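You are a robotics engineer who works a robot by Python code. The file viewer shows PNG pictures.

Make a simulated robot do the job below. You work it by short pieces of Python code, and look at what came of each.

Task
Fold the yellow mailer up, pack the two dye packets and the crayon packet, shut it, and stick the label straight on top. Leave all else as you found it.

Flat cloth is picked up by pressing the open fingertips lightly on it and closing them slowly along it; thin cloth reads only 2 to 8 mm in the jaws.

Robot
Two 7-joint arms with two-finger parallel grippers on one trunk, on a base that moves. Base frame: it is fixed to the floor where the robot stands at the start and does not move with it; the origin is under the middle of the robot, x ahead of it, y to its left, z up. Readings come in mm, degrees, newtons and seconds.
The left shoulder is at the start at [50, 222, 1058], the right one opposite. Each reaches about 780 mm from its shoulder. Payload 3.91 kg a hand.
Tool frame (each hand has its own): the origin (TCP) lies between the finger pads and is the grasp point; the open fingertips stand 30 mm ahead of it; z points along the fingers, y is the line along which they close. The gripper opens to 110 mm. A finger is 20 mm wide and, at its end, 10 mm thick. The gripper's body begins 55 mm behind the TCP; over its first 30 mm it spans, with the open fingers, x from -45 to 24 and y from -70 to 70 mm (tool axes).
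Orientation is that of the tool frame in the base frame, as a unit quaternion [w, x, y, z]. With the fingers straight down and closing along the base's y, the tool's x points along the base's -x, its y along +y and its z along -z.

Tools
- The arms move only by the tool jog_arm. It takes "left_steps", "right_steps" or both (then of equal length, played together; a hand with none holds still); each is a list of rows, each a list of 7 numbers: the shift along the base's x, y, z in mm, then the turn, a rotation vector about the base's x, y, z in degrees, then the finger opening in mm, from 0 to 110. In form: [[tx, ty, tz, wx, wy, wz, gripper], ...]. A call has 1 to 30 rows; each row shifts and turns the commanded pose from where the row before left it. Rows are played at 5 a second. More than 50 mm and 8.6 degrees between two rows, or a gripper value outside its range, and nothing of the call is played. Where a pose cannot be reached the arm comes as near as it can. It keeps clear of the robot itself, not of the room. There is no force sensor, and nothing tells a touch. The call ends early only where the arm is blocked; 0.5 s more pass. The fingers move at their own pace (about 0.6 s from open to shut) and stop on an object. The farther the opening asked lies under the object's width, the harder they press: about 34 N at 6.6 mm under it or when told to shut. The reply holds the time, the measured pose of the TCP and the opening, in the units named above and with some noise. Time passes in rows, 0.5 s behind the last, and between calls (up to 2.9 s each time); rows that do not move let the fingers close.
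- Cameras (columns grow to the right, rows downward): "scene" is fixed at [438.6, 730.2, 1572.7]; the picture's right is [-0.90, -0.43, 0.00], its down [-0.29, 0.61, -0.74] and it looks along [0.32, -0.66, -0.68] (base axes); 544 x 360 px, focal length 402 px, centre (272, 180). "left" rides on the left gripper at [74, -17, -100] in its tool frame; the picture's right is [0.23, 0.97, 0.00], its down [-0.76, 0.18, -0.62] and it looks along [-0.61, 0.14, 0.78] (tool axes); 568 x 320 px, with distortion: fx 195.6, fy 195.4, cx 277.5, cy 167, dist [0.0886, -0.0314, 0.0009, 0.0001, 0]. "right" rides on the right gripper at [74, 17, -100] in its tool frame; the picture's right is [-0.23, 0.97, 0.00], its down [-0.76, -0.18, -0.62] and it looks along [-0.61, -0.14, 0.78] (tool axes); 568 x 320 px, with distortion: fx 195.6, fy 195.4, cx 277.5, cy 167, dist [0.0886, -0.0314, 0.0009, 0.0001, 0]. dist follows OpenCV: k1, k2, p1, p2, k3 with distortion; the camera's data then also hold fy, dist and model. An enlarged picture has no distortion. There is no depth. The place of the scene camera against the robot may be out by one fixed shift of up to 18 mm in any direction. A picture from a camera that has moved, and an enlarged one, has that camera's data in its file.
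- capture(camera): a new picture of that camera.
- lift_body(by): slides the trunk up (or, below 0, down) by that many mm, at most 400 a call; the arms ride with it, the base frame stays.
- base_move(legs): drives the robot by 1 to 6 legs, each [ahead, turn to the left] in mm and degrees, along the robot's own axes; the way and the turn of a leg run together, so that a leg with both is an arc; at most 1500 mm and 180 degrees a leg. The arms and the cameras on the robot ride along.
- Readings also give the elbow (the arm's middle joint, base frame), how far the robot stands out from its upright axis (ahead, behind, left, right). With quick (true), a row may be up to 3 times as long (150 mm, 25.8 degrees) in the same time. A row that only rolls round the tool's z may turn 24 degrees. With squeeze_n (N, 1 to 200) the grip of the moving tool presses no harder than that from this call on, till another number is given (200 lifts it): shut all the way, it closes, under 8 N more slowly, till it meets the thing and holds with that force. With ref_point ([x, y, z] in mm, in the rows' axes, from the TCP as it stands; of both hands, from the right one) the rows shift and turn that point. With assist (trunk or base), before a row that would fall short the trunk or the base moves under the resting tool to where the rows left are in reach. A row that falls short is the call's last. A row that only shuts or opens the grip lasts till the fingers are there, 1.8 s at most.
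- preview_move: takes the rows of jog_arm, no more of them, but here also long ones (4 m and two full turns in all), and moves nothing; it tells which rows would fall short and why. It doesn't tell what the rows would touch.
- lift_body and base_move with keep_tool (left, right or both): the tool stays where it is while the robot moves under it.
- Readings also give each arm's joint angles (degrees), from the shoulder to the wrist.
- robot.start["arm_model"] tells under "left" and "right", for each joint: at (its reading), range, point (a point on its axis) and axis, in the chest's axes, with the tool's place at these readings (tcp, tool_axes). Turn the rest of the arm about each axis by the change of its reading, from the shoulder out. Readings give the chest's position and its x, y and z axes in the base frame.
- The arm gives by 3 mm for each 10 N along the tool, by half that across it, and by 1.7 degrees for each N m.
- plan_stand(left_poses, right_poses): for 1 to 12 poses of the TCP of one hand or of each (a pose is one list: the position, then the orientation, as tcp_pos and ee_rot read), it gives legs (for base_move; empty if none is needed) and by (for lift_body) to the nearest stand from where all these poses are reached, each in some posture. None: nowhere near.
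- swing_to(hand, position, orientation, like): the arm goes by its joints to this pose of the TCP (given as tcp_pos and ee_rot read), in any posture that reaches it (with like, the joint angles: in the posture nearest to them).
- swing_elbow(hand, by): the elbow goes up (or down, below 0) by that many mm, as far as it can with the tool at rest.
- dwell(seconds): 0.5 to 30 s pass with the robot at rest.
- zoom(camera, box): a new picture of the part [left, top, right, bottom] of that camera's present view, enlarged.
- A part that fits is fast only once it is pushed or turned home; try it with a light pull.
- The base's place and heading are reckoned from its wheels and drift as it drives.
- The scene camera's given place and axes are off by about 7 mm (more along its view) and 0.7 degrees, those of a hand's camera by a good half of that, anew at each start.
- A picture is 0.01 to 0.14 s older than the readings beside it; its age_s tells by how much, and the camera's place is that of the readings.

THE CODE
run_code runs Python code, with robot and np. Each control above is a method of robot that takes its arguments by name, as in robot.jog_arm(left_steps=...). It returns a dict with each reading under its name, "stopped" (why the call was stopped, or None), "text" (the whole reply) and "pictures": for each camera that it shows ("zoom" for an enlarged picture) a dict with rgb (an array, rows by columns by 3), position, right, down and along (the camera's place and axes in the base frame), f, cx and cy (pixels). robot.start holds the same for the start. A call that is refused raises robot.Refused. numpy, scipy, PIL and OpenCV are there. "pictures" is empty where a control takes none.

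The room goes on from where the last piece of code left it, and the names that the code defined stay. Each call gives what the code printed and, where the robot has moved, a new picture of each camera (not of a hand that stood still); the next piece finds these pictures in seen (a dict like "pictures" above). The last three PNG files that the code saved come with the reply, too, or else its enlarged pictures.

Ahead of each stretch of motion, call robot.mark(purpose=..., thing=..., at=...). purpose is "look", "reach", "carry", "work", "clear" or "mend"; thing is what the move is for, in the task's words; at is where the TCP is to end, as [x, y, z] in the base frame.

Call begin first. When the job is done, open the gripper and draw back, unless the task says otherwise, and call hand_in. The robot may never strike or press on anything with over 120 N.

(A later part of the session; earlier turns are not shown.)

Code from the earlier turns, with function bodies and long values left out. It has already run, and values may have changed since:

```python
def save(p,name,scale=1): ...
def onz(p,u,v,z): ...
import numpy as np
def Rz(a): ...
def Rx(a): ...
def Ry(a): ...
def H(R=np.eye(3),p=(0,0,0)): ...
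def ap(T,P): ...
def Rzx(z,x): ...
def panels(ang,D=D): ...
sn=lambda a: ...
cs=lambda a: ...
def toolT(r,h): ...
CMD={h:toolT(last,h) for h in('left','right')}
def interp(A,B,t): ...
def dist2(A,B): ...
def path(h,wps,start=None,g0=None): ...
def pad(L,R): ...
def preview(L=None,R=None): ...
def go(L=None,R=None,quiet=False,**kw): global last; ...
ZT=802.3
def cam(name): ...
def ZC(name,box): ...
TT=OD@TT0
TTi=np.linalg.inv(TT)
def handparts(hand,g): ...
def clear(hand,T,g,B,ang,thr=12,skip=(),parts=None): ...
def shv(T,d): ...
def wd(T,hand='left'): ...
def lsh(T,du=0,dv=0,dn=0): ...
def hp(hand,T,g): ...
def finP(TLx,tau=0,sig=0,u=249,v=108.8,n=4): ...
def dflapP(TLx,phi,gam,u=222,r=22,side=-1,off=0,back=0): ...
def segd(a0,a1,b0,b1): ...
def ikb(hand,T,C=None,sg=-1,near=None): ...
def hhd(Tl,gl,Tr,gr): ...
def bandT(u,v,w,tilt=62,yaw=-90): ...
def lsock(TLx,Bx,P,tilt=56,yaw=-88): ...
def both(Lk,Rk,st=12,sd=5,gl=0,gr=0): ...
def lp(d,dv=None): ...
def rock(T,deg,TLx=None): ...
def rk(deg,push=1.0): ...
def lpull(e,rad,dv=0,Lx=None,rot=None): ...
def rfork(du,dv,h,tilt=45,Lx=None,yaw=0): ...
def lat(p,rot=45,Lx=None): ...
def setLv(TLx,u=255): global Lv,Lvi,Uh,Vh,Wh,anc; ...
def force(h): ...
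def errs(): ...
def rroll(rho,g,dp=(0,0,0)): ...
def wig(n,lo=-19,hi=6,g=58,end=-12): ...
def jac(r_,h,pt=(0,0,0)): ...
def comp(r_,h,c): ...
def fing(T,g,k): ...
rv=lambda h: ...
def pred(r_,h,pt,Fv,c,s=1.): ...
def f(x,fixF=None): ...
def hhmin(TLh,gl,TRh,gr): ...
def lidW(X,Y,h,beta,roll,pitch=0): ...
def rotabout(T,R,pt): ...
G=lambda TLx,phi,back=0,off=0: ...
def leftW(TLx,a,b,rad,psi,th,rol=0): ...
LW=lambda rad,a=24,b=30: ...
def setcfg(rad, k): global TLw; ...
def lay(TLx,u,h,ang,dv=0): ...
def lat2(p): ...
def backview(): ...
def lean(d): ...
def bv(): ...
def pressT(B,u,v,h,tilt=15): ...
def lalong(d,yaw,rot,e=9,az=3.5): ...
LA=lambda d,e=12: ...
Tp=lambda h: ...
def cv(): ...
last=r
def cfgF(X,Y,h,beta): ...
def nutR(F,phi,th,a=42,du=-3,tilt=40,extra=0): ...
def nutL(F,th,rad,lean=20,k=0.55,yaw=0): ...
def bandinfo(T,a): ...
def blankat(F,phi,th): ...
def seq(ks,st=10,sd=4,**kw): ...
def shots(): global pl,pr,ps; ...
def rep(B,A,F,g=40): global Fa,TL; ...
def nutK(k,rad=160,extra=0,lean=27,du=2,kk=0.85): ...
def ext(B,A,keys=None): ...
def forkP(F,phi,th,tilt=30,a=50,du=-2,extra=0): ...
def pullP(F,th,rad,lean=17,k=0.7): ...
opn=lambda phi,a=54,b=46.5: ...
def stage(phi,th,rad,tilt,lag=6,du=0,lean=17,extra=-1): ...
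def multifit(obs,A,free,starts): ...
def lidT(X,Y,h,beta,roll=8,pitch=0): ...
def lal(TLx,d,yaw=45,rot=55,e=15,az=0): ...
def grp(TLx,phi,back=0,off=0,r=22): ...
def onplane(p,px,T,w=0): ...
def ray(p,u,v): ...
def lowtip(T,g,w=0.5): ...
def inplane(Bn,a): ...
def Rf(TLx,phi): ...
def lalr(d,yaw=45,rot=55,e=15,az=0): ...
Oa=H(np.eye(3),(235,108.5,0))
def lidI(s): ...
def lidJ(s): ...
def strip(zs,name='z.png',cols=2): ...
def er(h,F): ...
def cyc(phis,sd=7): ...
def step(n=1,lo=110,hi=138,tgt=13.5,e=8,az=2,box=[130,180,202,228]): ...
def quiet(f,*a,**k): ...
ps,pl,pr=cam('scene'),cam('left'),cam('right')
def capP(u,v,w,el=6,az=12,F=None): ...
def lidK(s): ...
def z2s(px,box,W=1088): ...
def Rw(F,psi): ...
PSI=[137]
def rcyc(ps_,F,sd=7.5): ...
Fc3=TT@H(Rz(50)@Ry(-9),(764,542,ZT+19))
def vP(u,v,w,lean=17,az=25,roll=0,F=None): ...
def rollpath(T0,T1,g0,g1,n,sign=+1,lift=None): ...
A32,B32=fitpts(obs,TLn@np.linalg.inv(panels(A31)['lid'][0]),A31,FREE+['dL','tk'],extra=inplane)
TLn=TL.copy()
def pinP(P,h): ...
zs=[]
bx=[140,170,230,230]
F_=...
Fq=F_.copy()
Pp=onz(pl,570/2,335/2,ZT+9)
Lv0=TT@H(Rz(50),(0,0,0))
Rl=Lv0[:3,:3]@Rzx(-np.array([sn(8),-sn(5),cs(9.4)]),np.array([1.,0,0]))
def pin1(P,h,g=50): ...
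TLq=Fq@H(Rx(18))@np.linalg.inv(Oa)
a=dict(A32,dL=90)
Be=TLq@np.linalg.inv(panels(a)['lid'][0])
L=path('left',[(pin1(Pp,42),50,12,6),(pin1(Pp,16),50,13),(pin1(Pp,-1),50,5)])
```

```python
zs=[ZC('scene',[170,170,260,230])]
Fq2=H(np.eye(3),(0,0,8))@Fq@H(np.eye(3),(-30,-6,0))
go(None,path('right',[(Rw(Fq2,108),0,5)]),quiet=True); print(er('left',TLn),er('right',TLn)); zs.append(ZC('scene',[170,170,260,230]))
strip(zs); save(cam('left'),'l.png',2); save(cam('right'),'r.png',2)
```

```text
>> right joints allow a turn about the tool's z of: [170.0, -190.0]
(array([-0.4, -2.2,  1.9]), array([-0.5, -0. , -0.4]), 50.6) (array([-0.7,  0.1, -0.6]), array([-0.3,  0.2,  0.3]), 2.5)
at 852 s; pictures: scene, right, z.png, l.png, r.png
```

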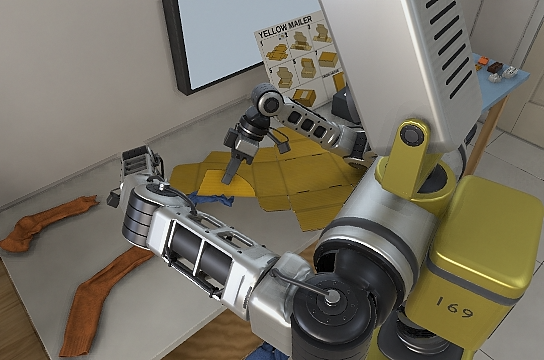

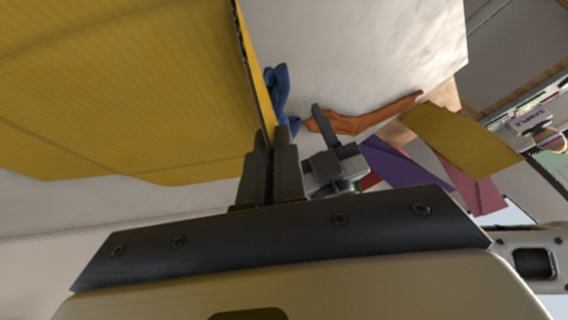

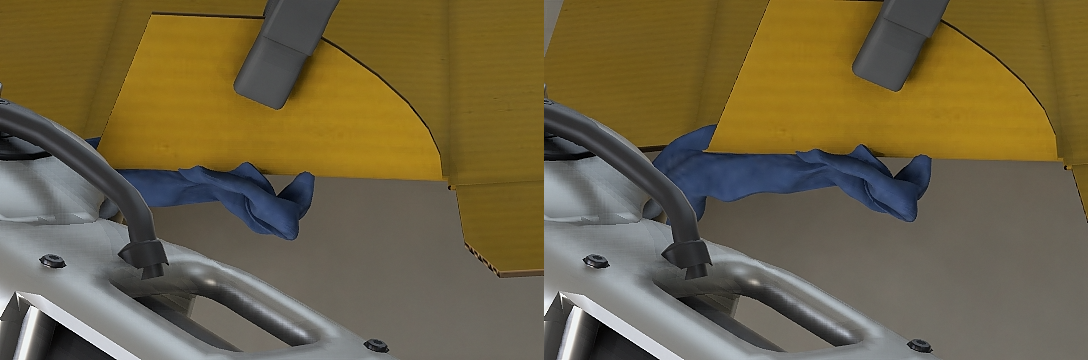

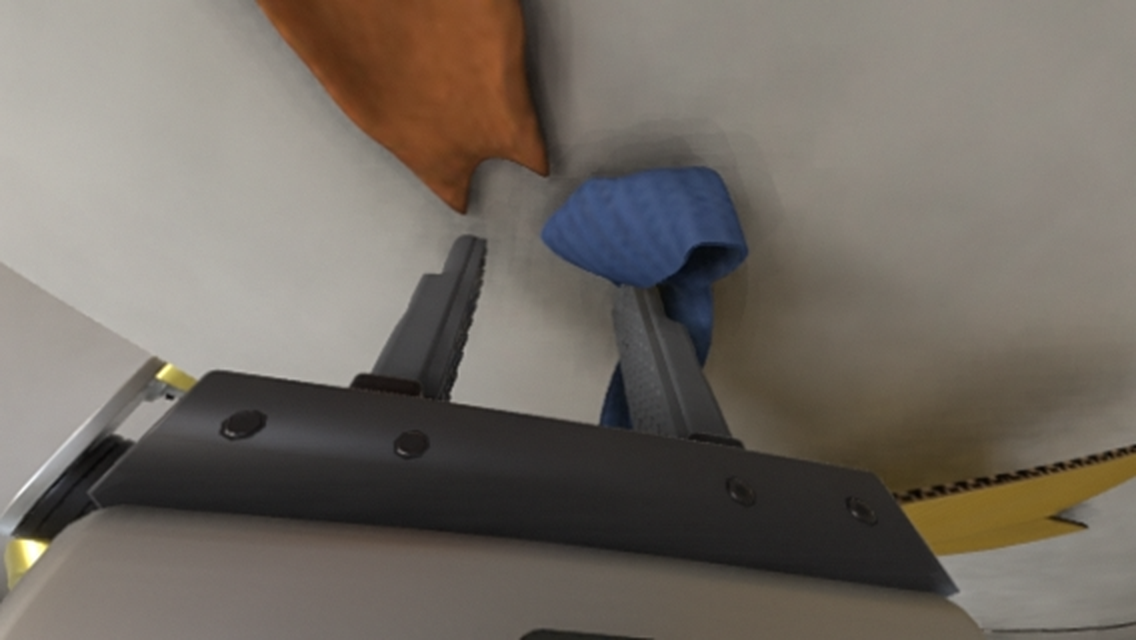

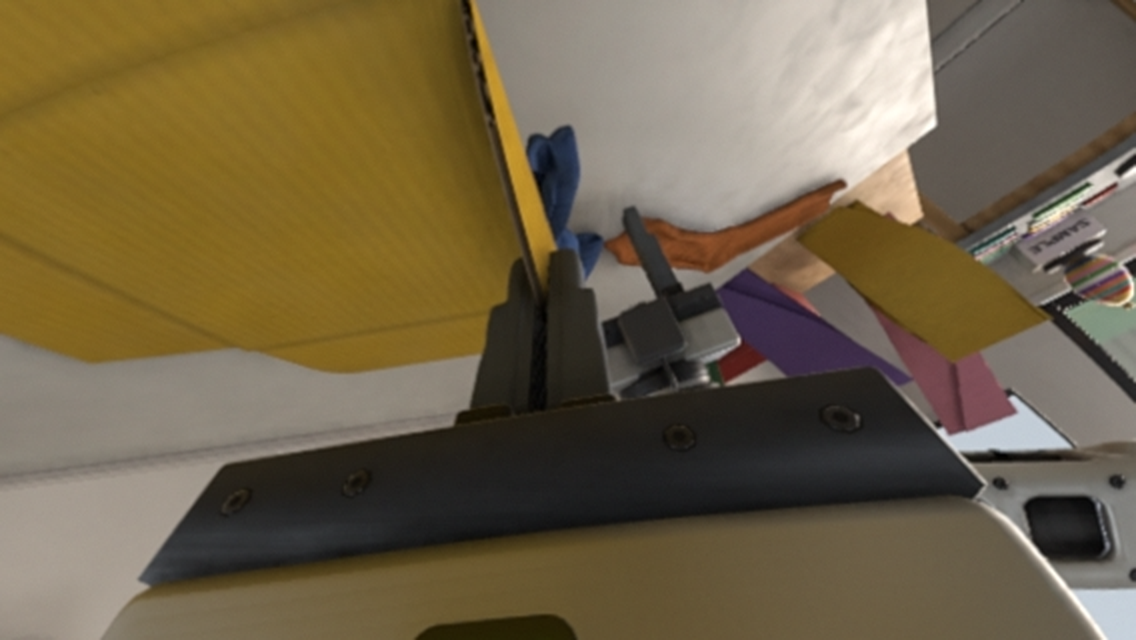

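```python
zs=[];bx=[165,150,270,220]
go(path('left',[(pin1(Pp,-4),50,3)]),None,quiet=True); print(er('left',TLn),er('right',TLn))
for dz,du_ in[(25,4),(50,8),(75,12),(100,16)]:
    Fq3=H(np.eye(3),(0,0,dz))@Fq2@H(np.eye(3),(du_,0,0))
    go(None,path('right',[(Rw(Fq3,108),0,6)]),quiet=True); print(dz,er('left',TLn),er('right',TLn)); zs.append(ZC('scene',bx))
    if np.linalg.norm(er('right',TLn)[0])>7 or last['right_gripper_width']>4: break
strip(zs); save(cam('left'),'l.png',2); save(cam('right'),'r.png',2)
```

```text
>> left joints allow a turn about the tool's z of: [240.0, -100.0]
(array([-0.7, -0.8,  2.9]), array([-0.5,  0.1, -0.4]), 50.5) (array([-0.8, -0.1, -0.6]), array([-0.4,  0.2,  0.3]), 2.5)
>> right joints allow a turn about the tool's z of: [160.0, -200.0]
25 (array([ 1.8, -1.9,  5.4]), array([-0.9, -0. , -0.4]), 50.5) (array([-1.7, -1.7, -2.9]), array([-0.6,  1.1, -0.2]), 2.5)
>> right joints allow a turn about the tool's z of: [160.0, -200.0]
50 (array([ 2.2, -0.6,  1.7]), array([-0.6,  0.1,  0.1]), 50.6) (array([-1.6, -0.7, -1. ]), array([-0.3,  1. ,  0. ]), 2.6)
>> right joints allow a turn about the tool's z of: [150.0, -200.0]
75 (array([ 1.4, -0. ,  1.4]), array([-0.3,  0.1,  0. ]), 50.5) (array([-1.5,  0.3, -1.6]), array([ 0.9,  0.7, -0.2]), 2.1)
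>> right joints allow a turn about the tool's z of: [150.0, -200.0]
100 (array([1.4, 0.2, 1.3]), array([-0.4,  0.1,  0.1]), 50.6) (array([-1.4, -1.6, -2.2]), array([-0. ,  0.9, -0.6]), 2.2)
at 863 s; pictures: scene, right, z.png, l.png, r.png
```

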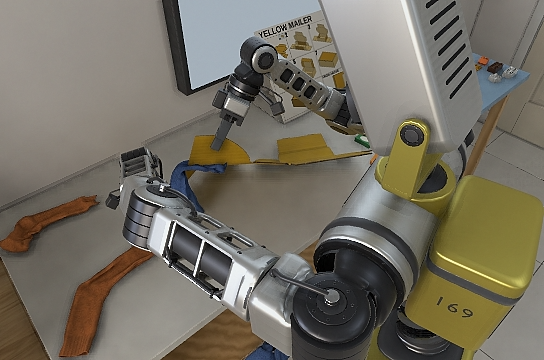

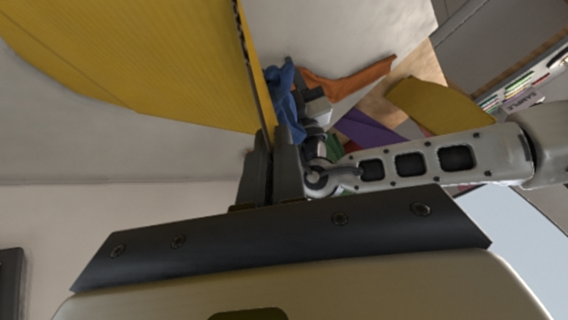

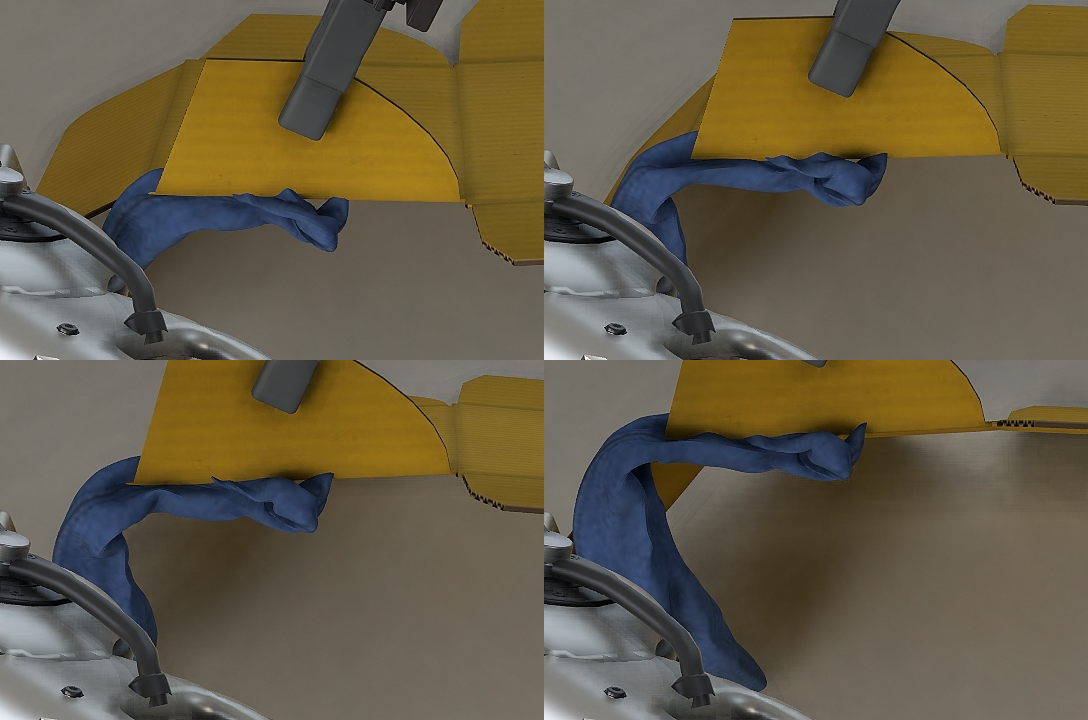

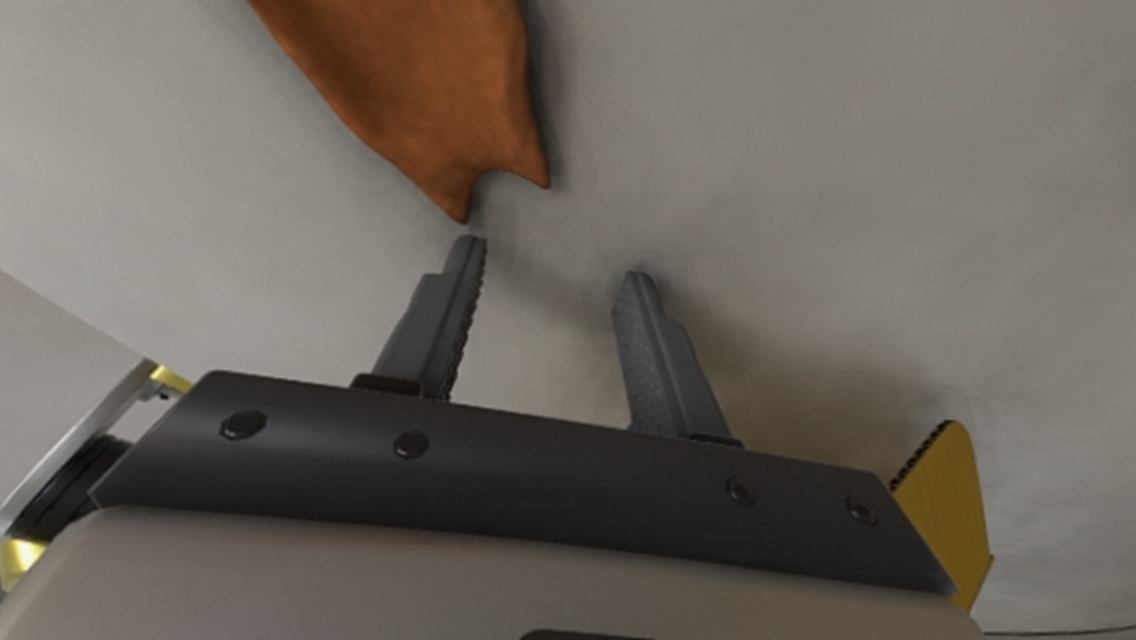

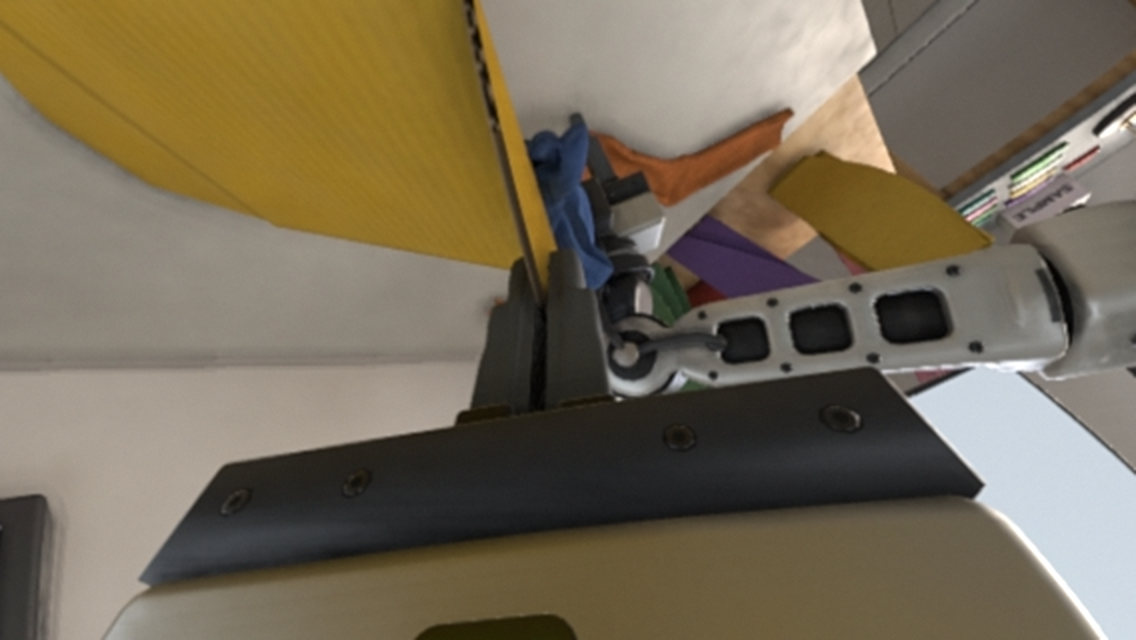

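```python
print(ap(TTi,Fq3[:3,3]))
Fm1=TT@H(Rz(48)@Ry(-9),(752,552,ZT+135)); Fc4=TT@H(Rz(45)@Ry(-4),(800,542,ZT+17))
Tl1=H(np.eye(3),TT[:3,:3]@np.array([-5,45,35.]))@CMD['left']
Fc4l=TT@H(Rz(45),(800,542,ZT))
Tl2=capP(75,135,85,el=50,az=5,F=Fc4l)
print(dist2(Tl1,Tl2),round(wd(Tl2,'left')))
Tl2=H(TT[:3,:3]@Rz(45)@Rzx(-np.array([0,sn(30),cs(30)]),np.array([1.,0,0])),ap(Fc4l,(85,135,115)))
L=path('left',[(Tl1,50,16),(Tl2,50,14,4)])
R=[(CMD['right'],0)]*3+path('right',[(Rw(Fm1,112),0,14),(Rw(interp(Fm1,Fc4,0.6),128),0,12,5),(Rw(Fc4,144),0,10,4)])
L,R,n=pad(L,R); print(n,[round(float(hhmin(l[0],l[1],r[0],2))) for l,r in zip(L,R)])
a=dict(A32,dL=142,lid=-15,B=20);Be=Fc4@H(Rx(2))@np.linalg.inv(Oa)@np.linalg.inv(panels(a)['lid'][0]); print([c for c in clear('right',R[-1][0],2,Be,a,thr=14) if c[1]!='dL']); ext(Be,a,['iR','F','iL','eFR','tk'])
preview(L,R)
```

```text
[731.1 493.5 990.1]
(np.float64(63.27890207436276), np.float64(167.4216039348276)) 448
24 [110, 117, 122, 117, 107, 98, 86, 77, 68, 71, 79, 92, 106, 114, 116, 119, 120, 122, 125, 128, 132, 136, 141, 146]
[('f-', 'lid', 12), ('body', 'lid', 13)]
F [523.2 112.2 783.1] [740.7 329.3 792.5]
iL [465.1 393.8 791.6] [621.5 550.6 796.8]
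eFR [687.5  73.5 780.7] [787.1 165.  784.4]
iR [805.5  55.1 774.8] [961.9 211.9 780. ]
tk [852.9 441.9 816.8] [1042.1  630.3  831.3]
preview 24 rows: every row is in reach
at 866 s; pictures: scene
```

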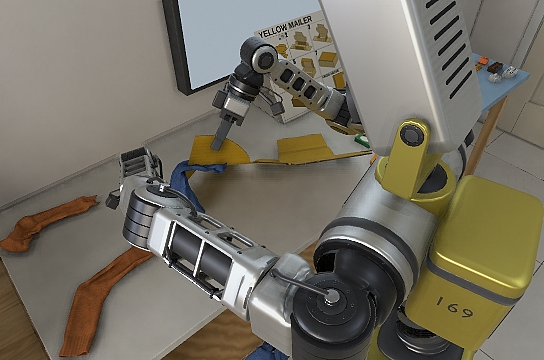

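```python
robot.mark(purpose='mend',thing='dust flap with the caught sock',at=R[-1][0][:3,3].tolist())
go(L,R,quiet=True); PSI[0]=144; print(er('left',Fc4),er('right',Fc4)); shots(); save(ZC('scene',[130,180,220,240]),'r.png',2)
```

```text
>> left joints allow a turn about the tool's z of: [240.0, -130.0]
>> right joints allow a turn about the tool's z of: [180.0, -150.0]
(array([1.3, 1.3, 0.5]), array([ 0.1,  0. , -0.2]), 50.6) (array([ 0.1,  2.1, -0.6]), array([-0.3,  0.1,  0.1]), 2.2)
at 874 s; pictures: scene, right, left, s.png, l.png, r.png
```

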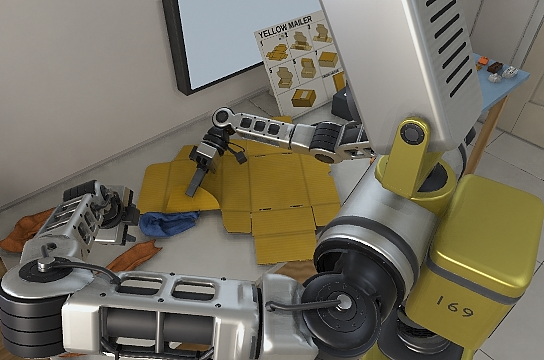

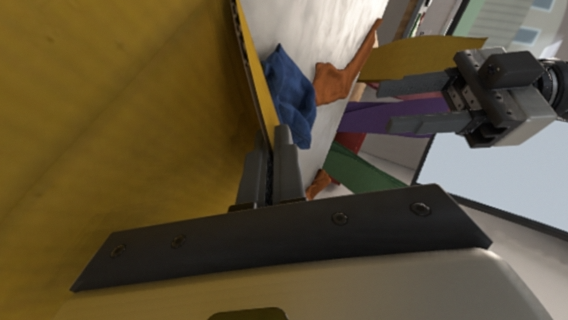

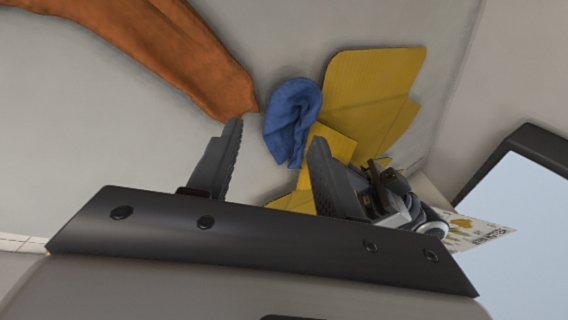

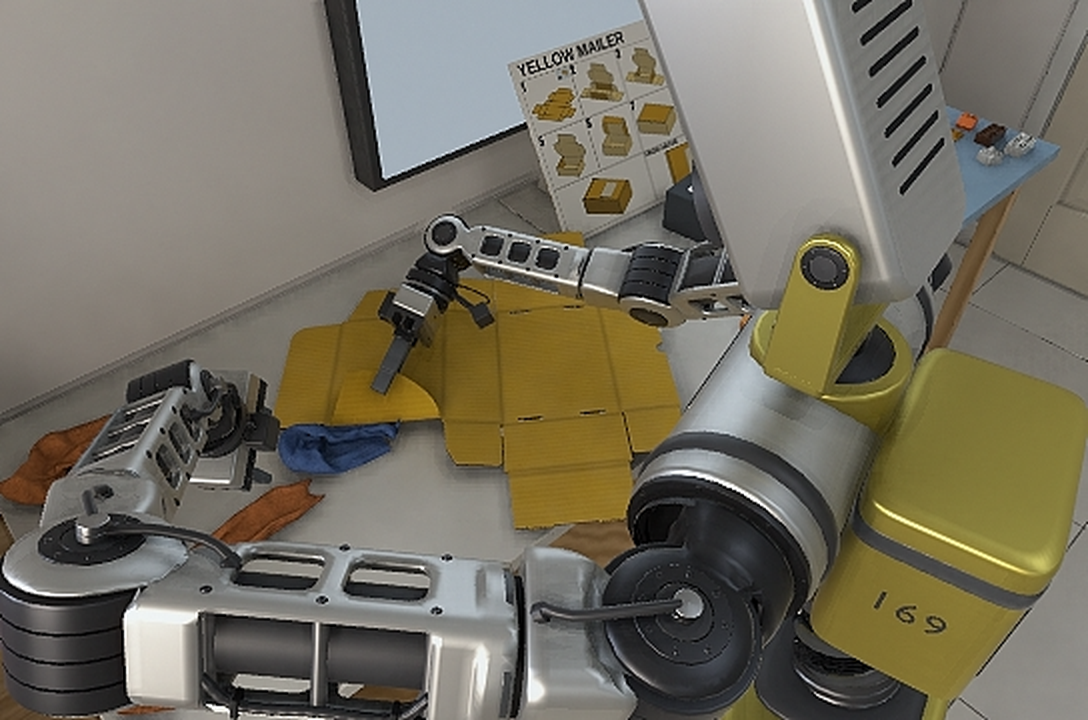

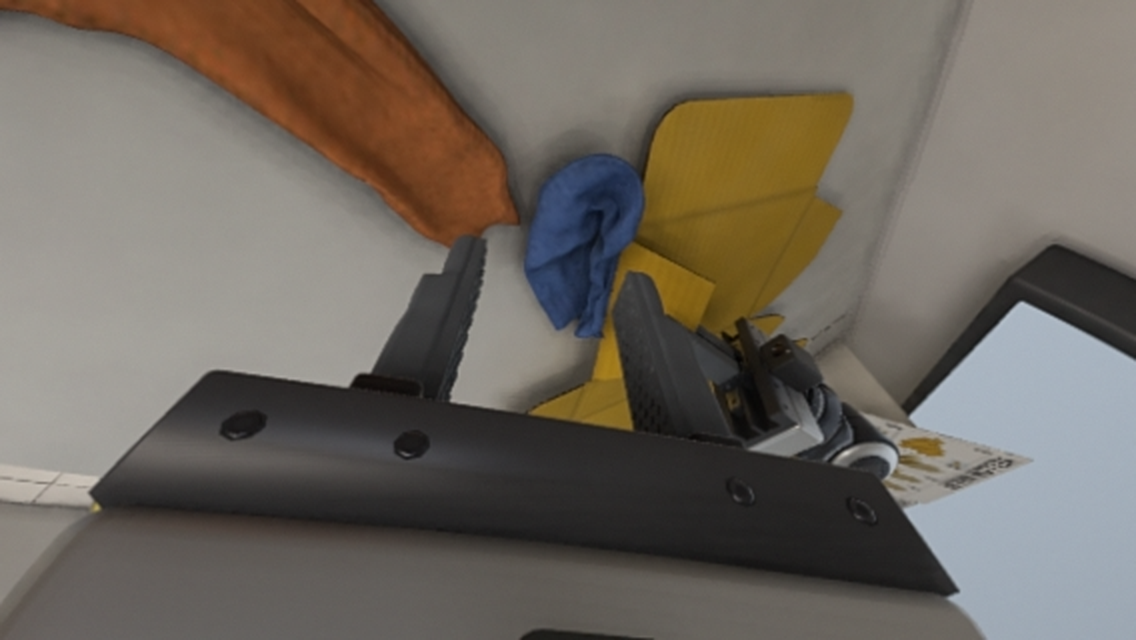

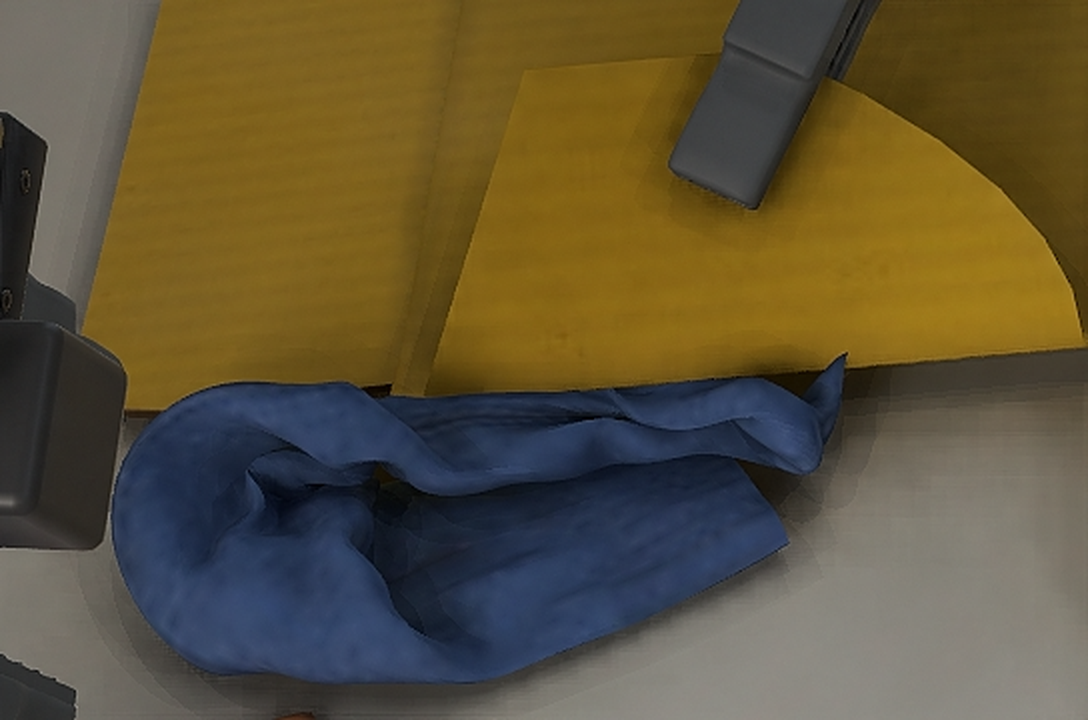

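```python
bx=[130,180,220,240];zs=[ZC('scene',bx)]
Fc5=H(np.eye(3),(0,0,14))@Fc4@H(np.eye(3),(4,-20,0))
go(None,path('right',[(Rw(Fc4,150),0,5,2),(Rw(Fc5,151),0,5)]),quiet=True); PSI[0]=151; print(er('right',Fc4)); zs.append(ZC('scene',bx)); strip(zs)
save(ZC('left',[230,50,370,200]),'l.png',2); save(ZC('right',[215,20,345,170]),'r.png',2)
```

```text
>> right joints allow a turn about the tool's z of: [200.0, -140.0]
(array([ 2.1, -0.8, -0.8]), array([-0.5,  0.3, -0.6]), 2.2)
at 880 s; pictures: scene, right, z.png, l.png, r.png
```

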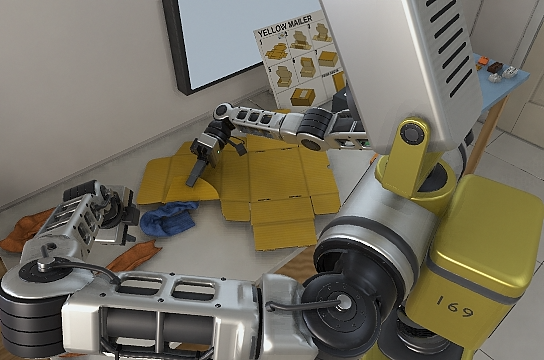

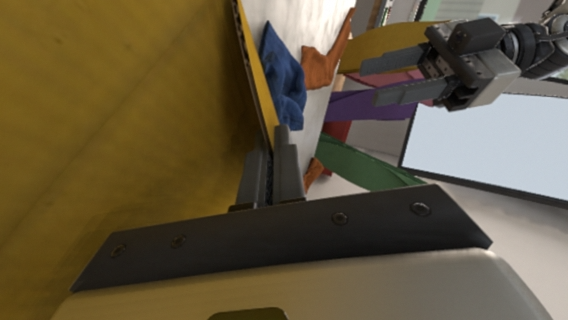

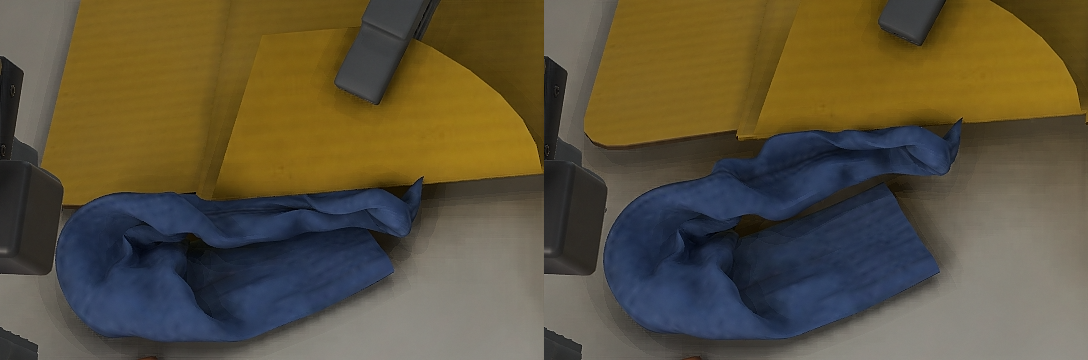

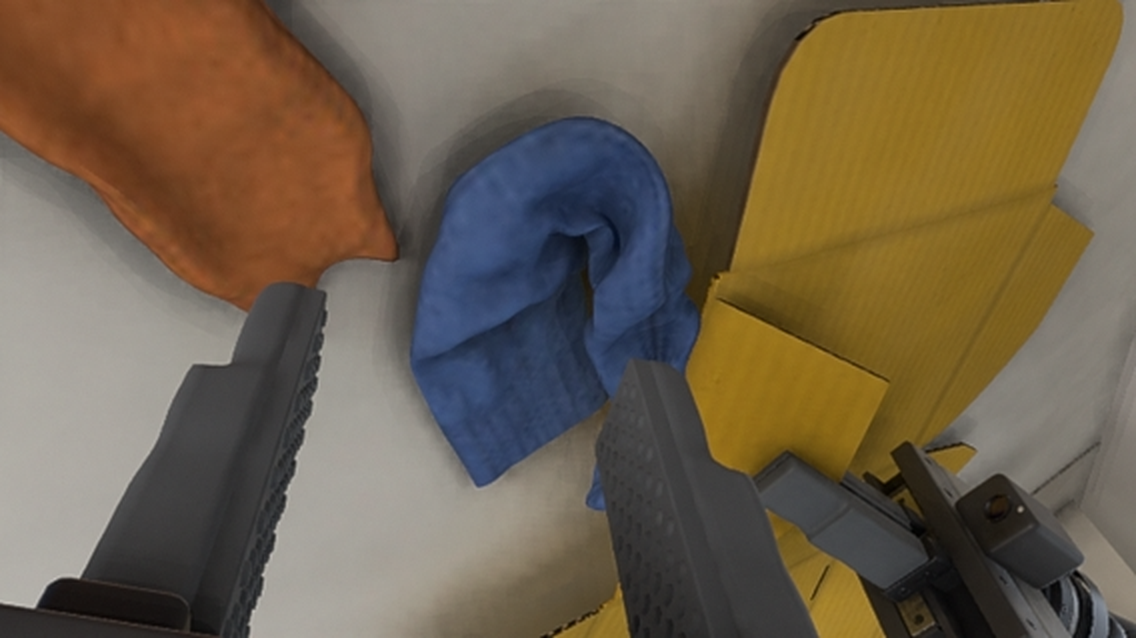

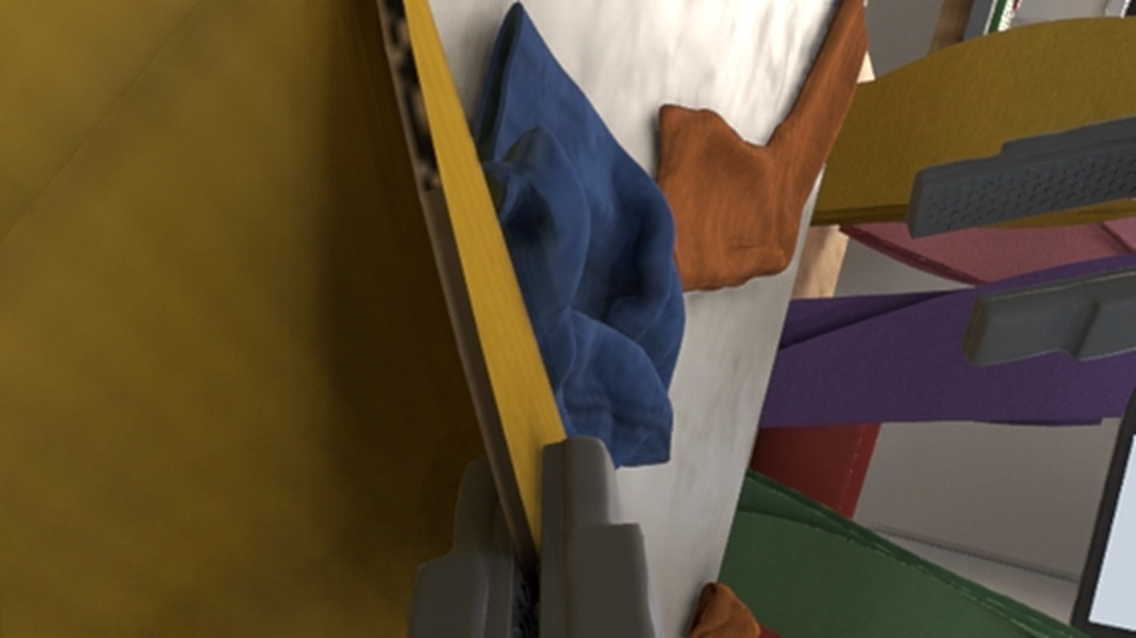

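```python
Fc6=TT@H(Rz(45)@Ry(-2),(805,538,ZT+9))
TL6=Fc6@np.linalg.inv(Oa)
def pushP(phi,u=268,r=54,gap=0,lean=18,az=35,F=None):
    F=TL6 if F is None else F
    z=-np.array([sn(lean)*sn(az),sn(lean)*cs(az),cs(lean)]); R=Rzx(z,np.array([1.,0,0]))
    e=np.array([0,cs(phi),sn(phi)]);m=np.array([0,sn(phi),-cs(phi)])   # outer normal
    p=np.array([u,108.5,0])+r*e; C=np.array([(x,y,0.) for x in(-10,10) for y in(-10,10)])@R.T
    c=C[np.argmin(C@m)]; c=c-np.array([c[0],0,0])
    return F@H(R,p-c+m*(1.3+gap)-30*z)
for phi in(146,160,180):
    T=pushP(phi); print(phi,round(wd(T,'left')),round(hhmin(T,0,Rw(Fc6,146),14)))
Tra=Rw(Fc6,146); a=dict(A32,dL=146,lid=-15,B=15,tk=2);Be=TL6@np.linalg.inv(panels(a)['lid'][0])
print([c for c in clear('right',Tra,14,Be,a,thr=14) if c[1]!='dL'], round(wd(Tra,'right')))
print(ap(np.linalg.inv(TL6)@Tra,np.array([[-10,0,30.],[10,0,30],[-10,0,-5],[10,0,-5]])))
```

```text
146 595 1
160 603 2
180 623 1
[('f-', 'lid', 5), ('f-', 'table', 13), ('body', 'lid', 4), ('body', 'table', 11)] 572
[[243.9  74.9  22.5]
 [225.1  80.6  18.8]
 [232.1  47.8  41.1]
 [213.3  53.4  37.5]]
at 880 s; pictures: none, as the robot has not moved
```

```python
Fc6=TT@H(Rz(45)@Ry(-2),(800,538,ZT+13));TL6=Fc6@np.linalg.inv(Oa)
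Tra=Rw(Fc6,145)
for lean in(25,35,45):
  for az in(-10,5,20):
    print(lean,az,[(round(wd(pushP(p_,lean=lean,az=az,u=269,r=50),'left')),round(hhmin(pushP(p_,lean=lean,az=az,u=269,r=50),0,Tra,14))) for p_ in(146,180)], min(ap(TTi@pushP(180,lean=lean,az=az,r=50),Q)[:,2].min() for k,Q in handparts('left',0).items() if k[0]!='f').round()-ZT)
```

```text
25 -10 [(531, 2), (557, 1)] 63.700000000000045
25 5 [(545, 5), (570, 1)] 67.70000000000005
25 20 [(563, 8), (588, 1)] 67.70000000000005
35 -10 [(518, 11), (533, 0)] 46.700000000000045
35 5 [(537, 17), (551, 3)] 50.700000000000045
35 20 [(553, 15), (576, 5)] 50.700000000000045
45 -10 [(499, 14), (515, 10)] 28.700000000000045
45 5 [(523, 17), (539, 16)] 33.700000000000045
45 20 [(554, 18), (569, 17)] 33.700000000000045
at 880 s; pictures: none, as the robot has not moved
```

```python
PP=lambda phi,gap=0,r=52:pushP(phi,u=267,r=r,gap=gap,lean=35,az=5)
L=path('left',[(PP(146,40),0,22,6),(PP(146,12),0,10),(PP(147,0),0,5)])
R=path('right',[(Tra,0,5,2)])
L,R,n=pad(L,R)
Tout=Tra@H(np.eye(3),(0,0,-58)); Tup=H(np.eye(3),TT[:3,:3]@np.array([-25,-35,60.]))@Tout
R+=path('right',[(None,10,5),(Tout,10,12),(Tup,10,20)],start=Tra,g0=0)
L,R,n=pad(L,R)
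L+=[(PP(p_),0) for p_ in(154,161,168,174,180)]+[(PP(180,-3),0),(PP(180,-6),0)]
L,R,n=pad(L,R); print(n,[round(float(hhmin(l[0],l[1],r[0],r[1]))) for l,r in zip(L,R)])
robot.mark(purpose='mend',thing='dust flap with the caught sock',at=L[-1][0][:3,3].tolist())
go(L,R,quiet=True); print(er('left',Fc6),er('right',Fc6)); shots(); save(ZC('scene',[135,180,225,240]),'s.png',2)
```

```text
31 [142, 123, 105, 88, 73, 60, 47, 34, 28, 21, 17, 16, 16, 16, 16, 17, 21, 25, 31, 40, 52, 53, 49, 49, 46, 44, 43, 43, 44, 45, 45]
>> left joints allow a turn about the tool's z of: [240.0, -130.0]
>> right joints allow a turn about the tool's z of: [170.0, -170.0]
>> left joints allow a turn about the tool's z of: [230.0, -130.0]
>> right joints allow a turn about the tool's z of: [170.0, -170.0]
(array([-0.4,  0.7,  1.5]), array([-0.1, -0.4, -0.1]), 0.1) (array([-0.4,  1.8, -1.4]), array([ 0. , -0.1, -0.1]), 10.3)
at 888 s; pictures: scene, right, left, l.png, r.png, s.png
```

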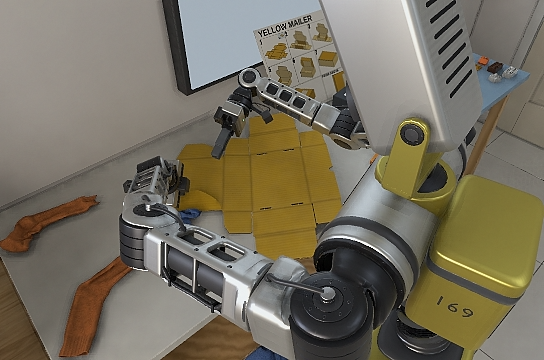

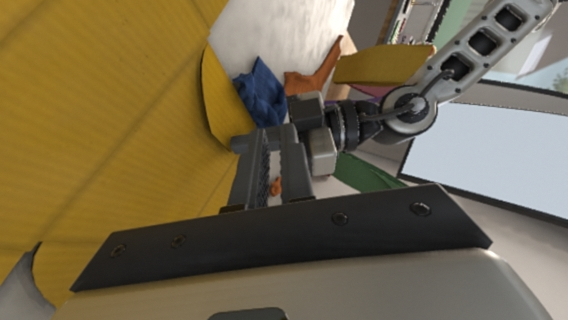

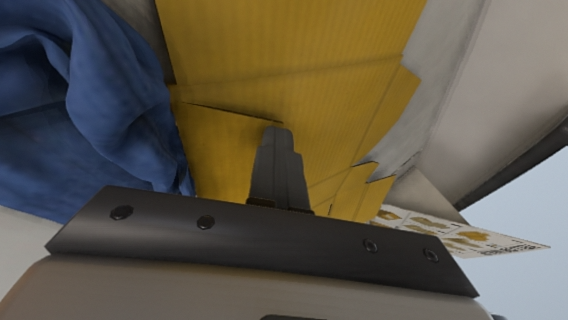

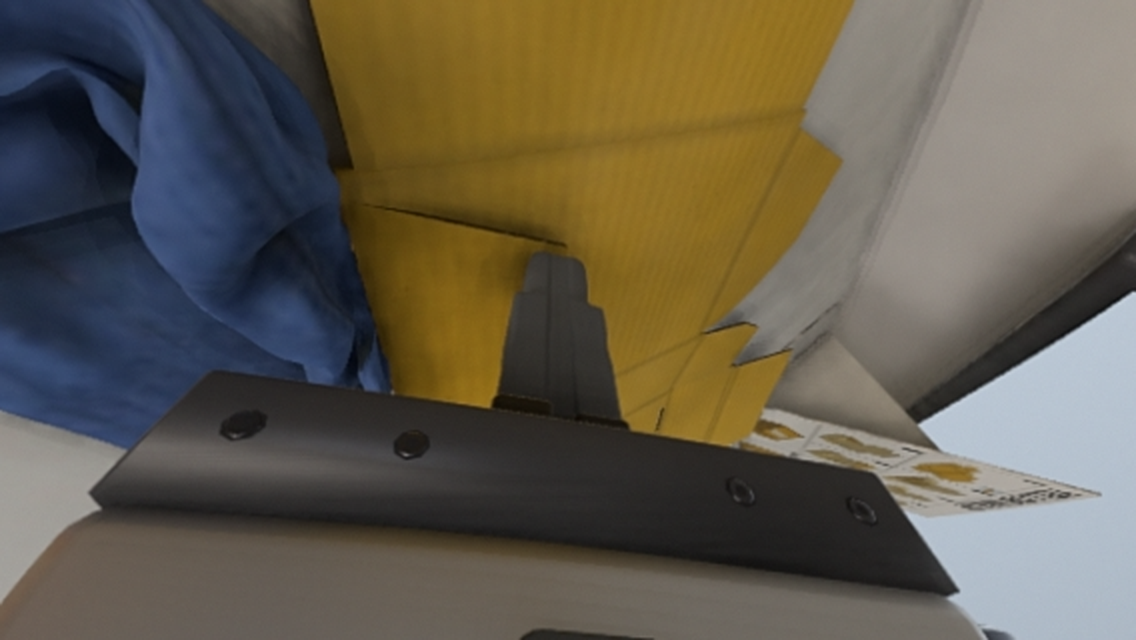

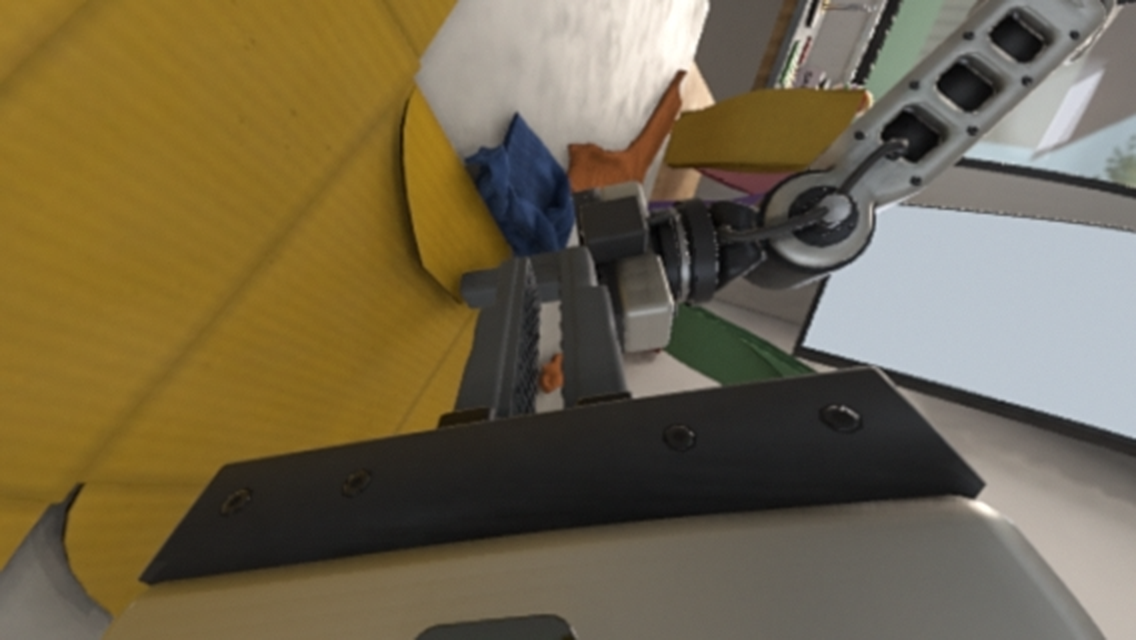

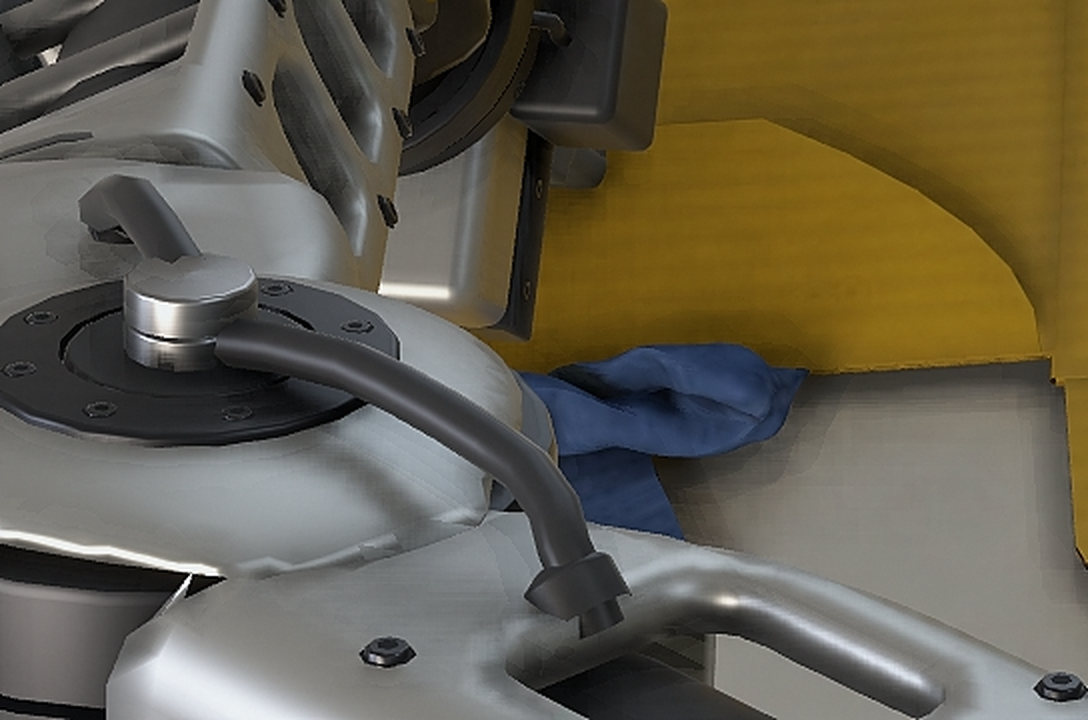

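```python
T0=CMD['left'];dn=lambda d:H(np.eye(3),(0,0,-d))@T0
print('tip height',ap(toolT(last,'left'),np.array([(x,y,30.) for x in(-10,10) for y in(-10,10)]))[:,2].min()-ZT)
go([(dn(d),0) for d in(3,6,9,11)],None,quiet=True); print(er('left',Fc6))
print('tip height',ap(toolT(last,'left'),np.array([(x,y,30.) for x in(-10,10) for y in(-10,10)]))[:,2].min()-ZT)
save(cam('left'),'l.png',2); save(ZC('right',[180,30,320,170]),'r.png',2); save(ZC('scene',[165,190,225,230]),'s.png',2)
```

```text
tip height 10.367341119378125
>> left joints allow a turn about the tool's z of: [230.0, -130.0]
(array([ 1. , -1.2,  9.3]), array([-0.6, -0.7, -0.1]), 0.1)
tip height 7.204853856473619
at 889 s; pictures: scene, left, l.png, r.png, s.png
```

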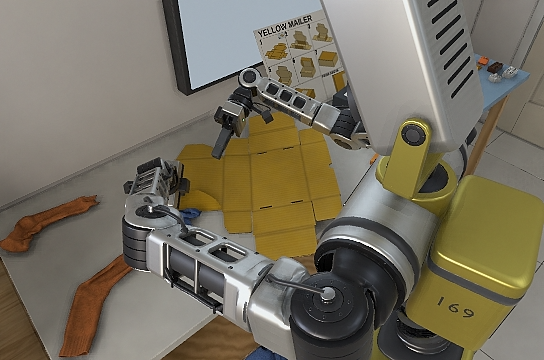

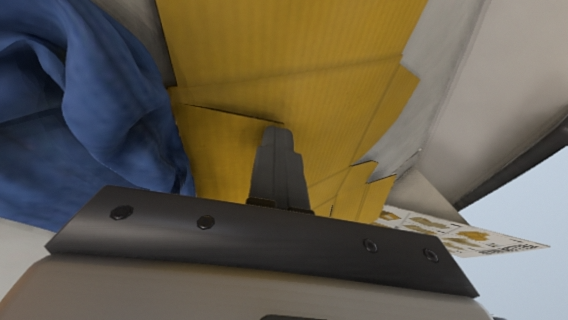

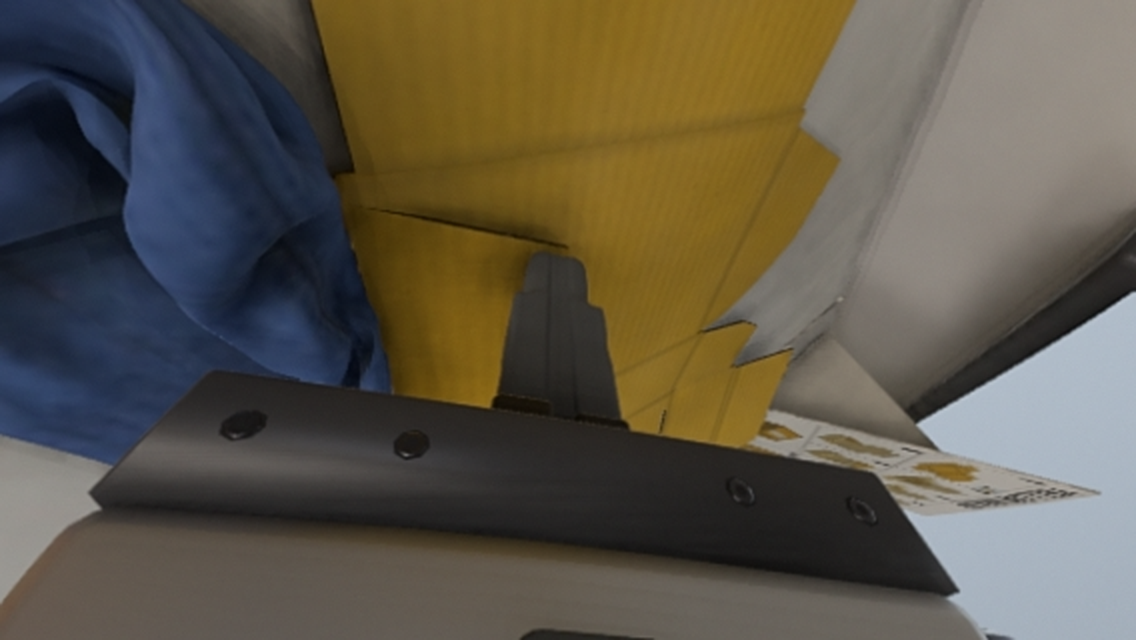

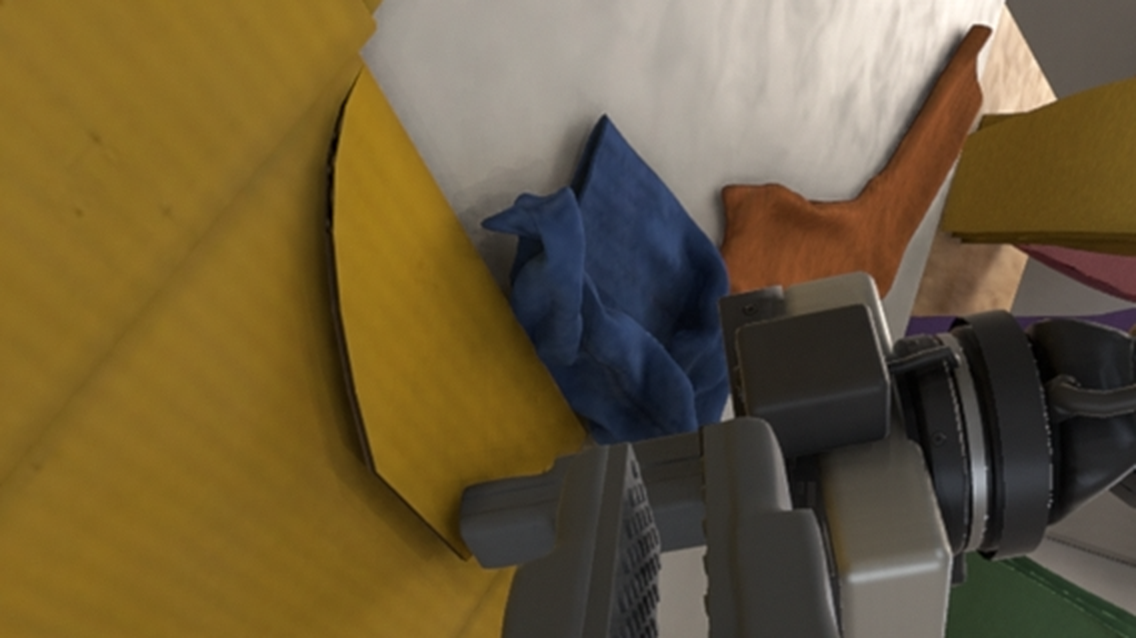

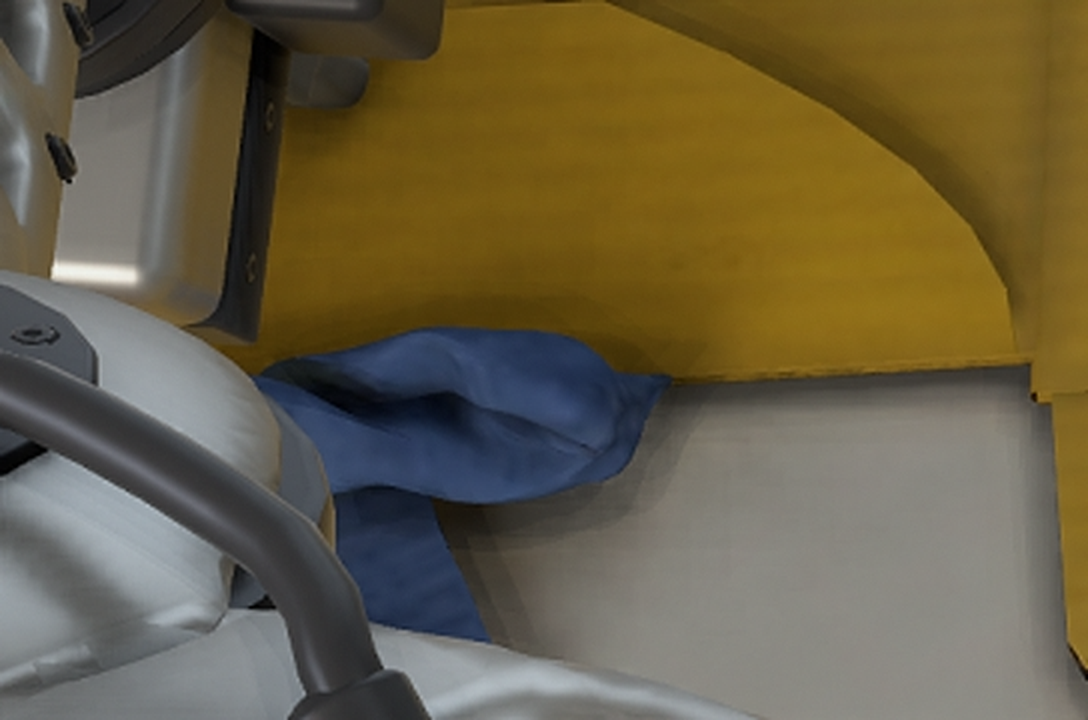

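```python
def rpress(u,v,h,F,lean=32,az=200):
    z=-np.array([sn(lean)*cs(az),sn(lean)*sn(az),cs(lean)]); R=F[:3,:3]@Rzx(z,np.array([-1.,0,0]))
    C=np.array([(x,y,30.) for x in(-10,10) for y in(-10,10)])@R.T; c=C[np.argsort(C[:,2])[0]]; cm=R@np.array([0,0,30.])
    p=ap(F,(u,v,0)); return H(R,np.array([p[0]-(c[0]+cm[0])/2,p[1]-(c[1]+cm[1])/2,ZT+h-c[2]]))
print([onplane(cam('right'),px,TL6,-7).round(0) for px in[(423,258),(457,298),(412,88)]])
Tr1=rpress(218,62,40,TL6);Tr2=rpress(218,62,14,TL6);Tr3=rpress(218,62,1,TL6)
R=path('right',[(Tr1,0,22,7),(Tr2,0,13),(Tr3,0,5)])
print([round(float(hhmin(CMD['left'],0,r[0],r[1]))) for r in R])
pl=cam('left'); Pg=onz(pl,190/2,150/2,ZT+20); print(ap(np.linalg.inv(TL6),Pg)); preview(None,R)
```

```text
[array([230.,  46.,  -7.]), array([277.,  48.,  -7.]), array([156.,  98.,  -7.])]
[36, 28, 22, 18, 17, 14, 9, 7, 7, 7, 7, 7]
[311.3 136.9   5.3]
preview 12 rows: every row is in reach
at 889 s; pictures: scene
```

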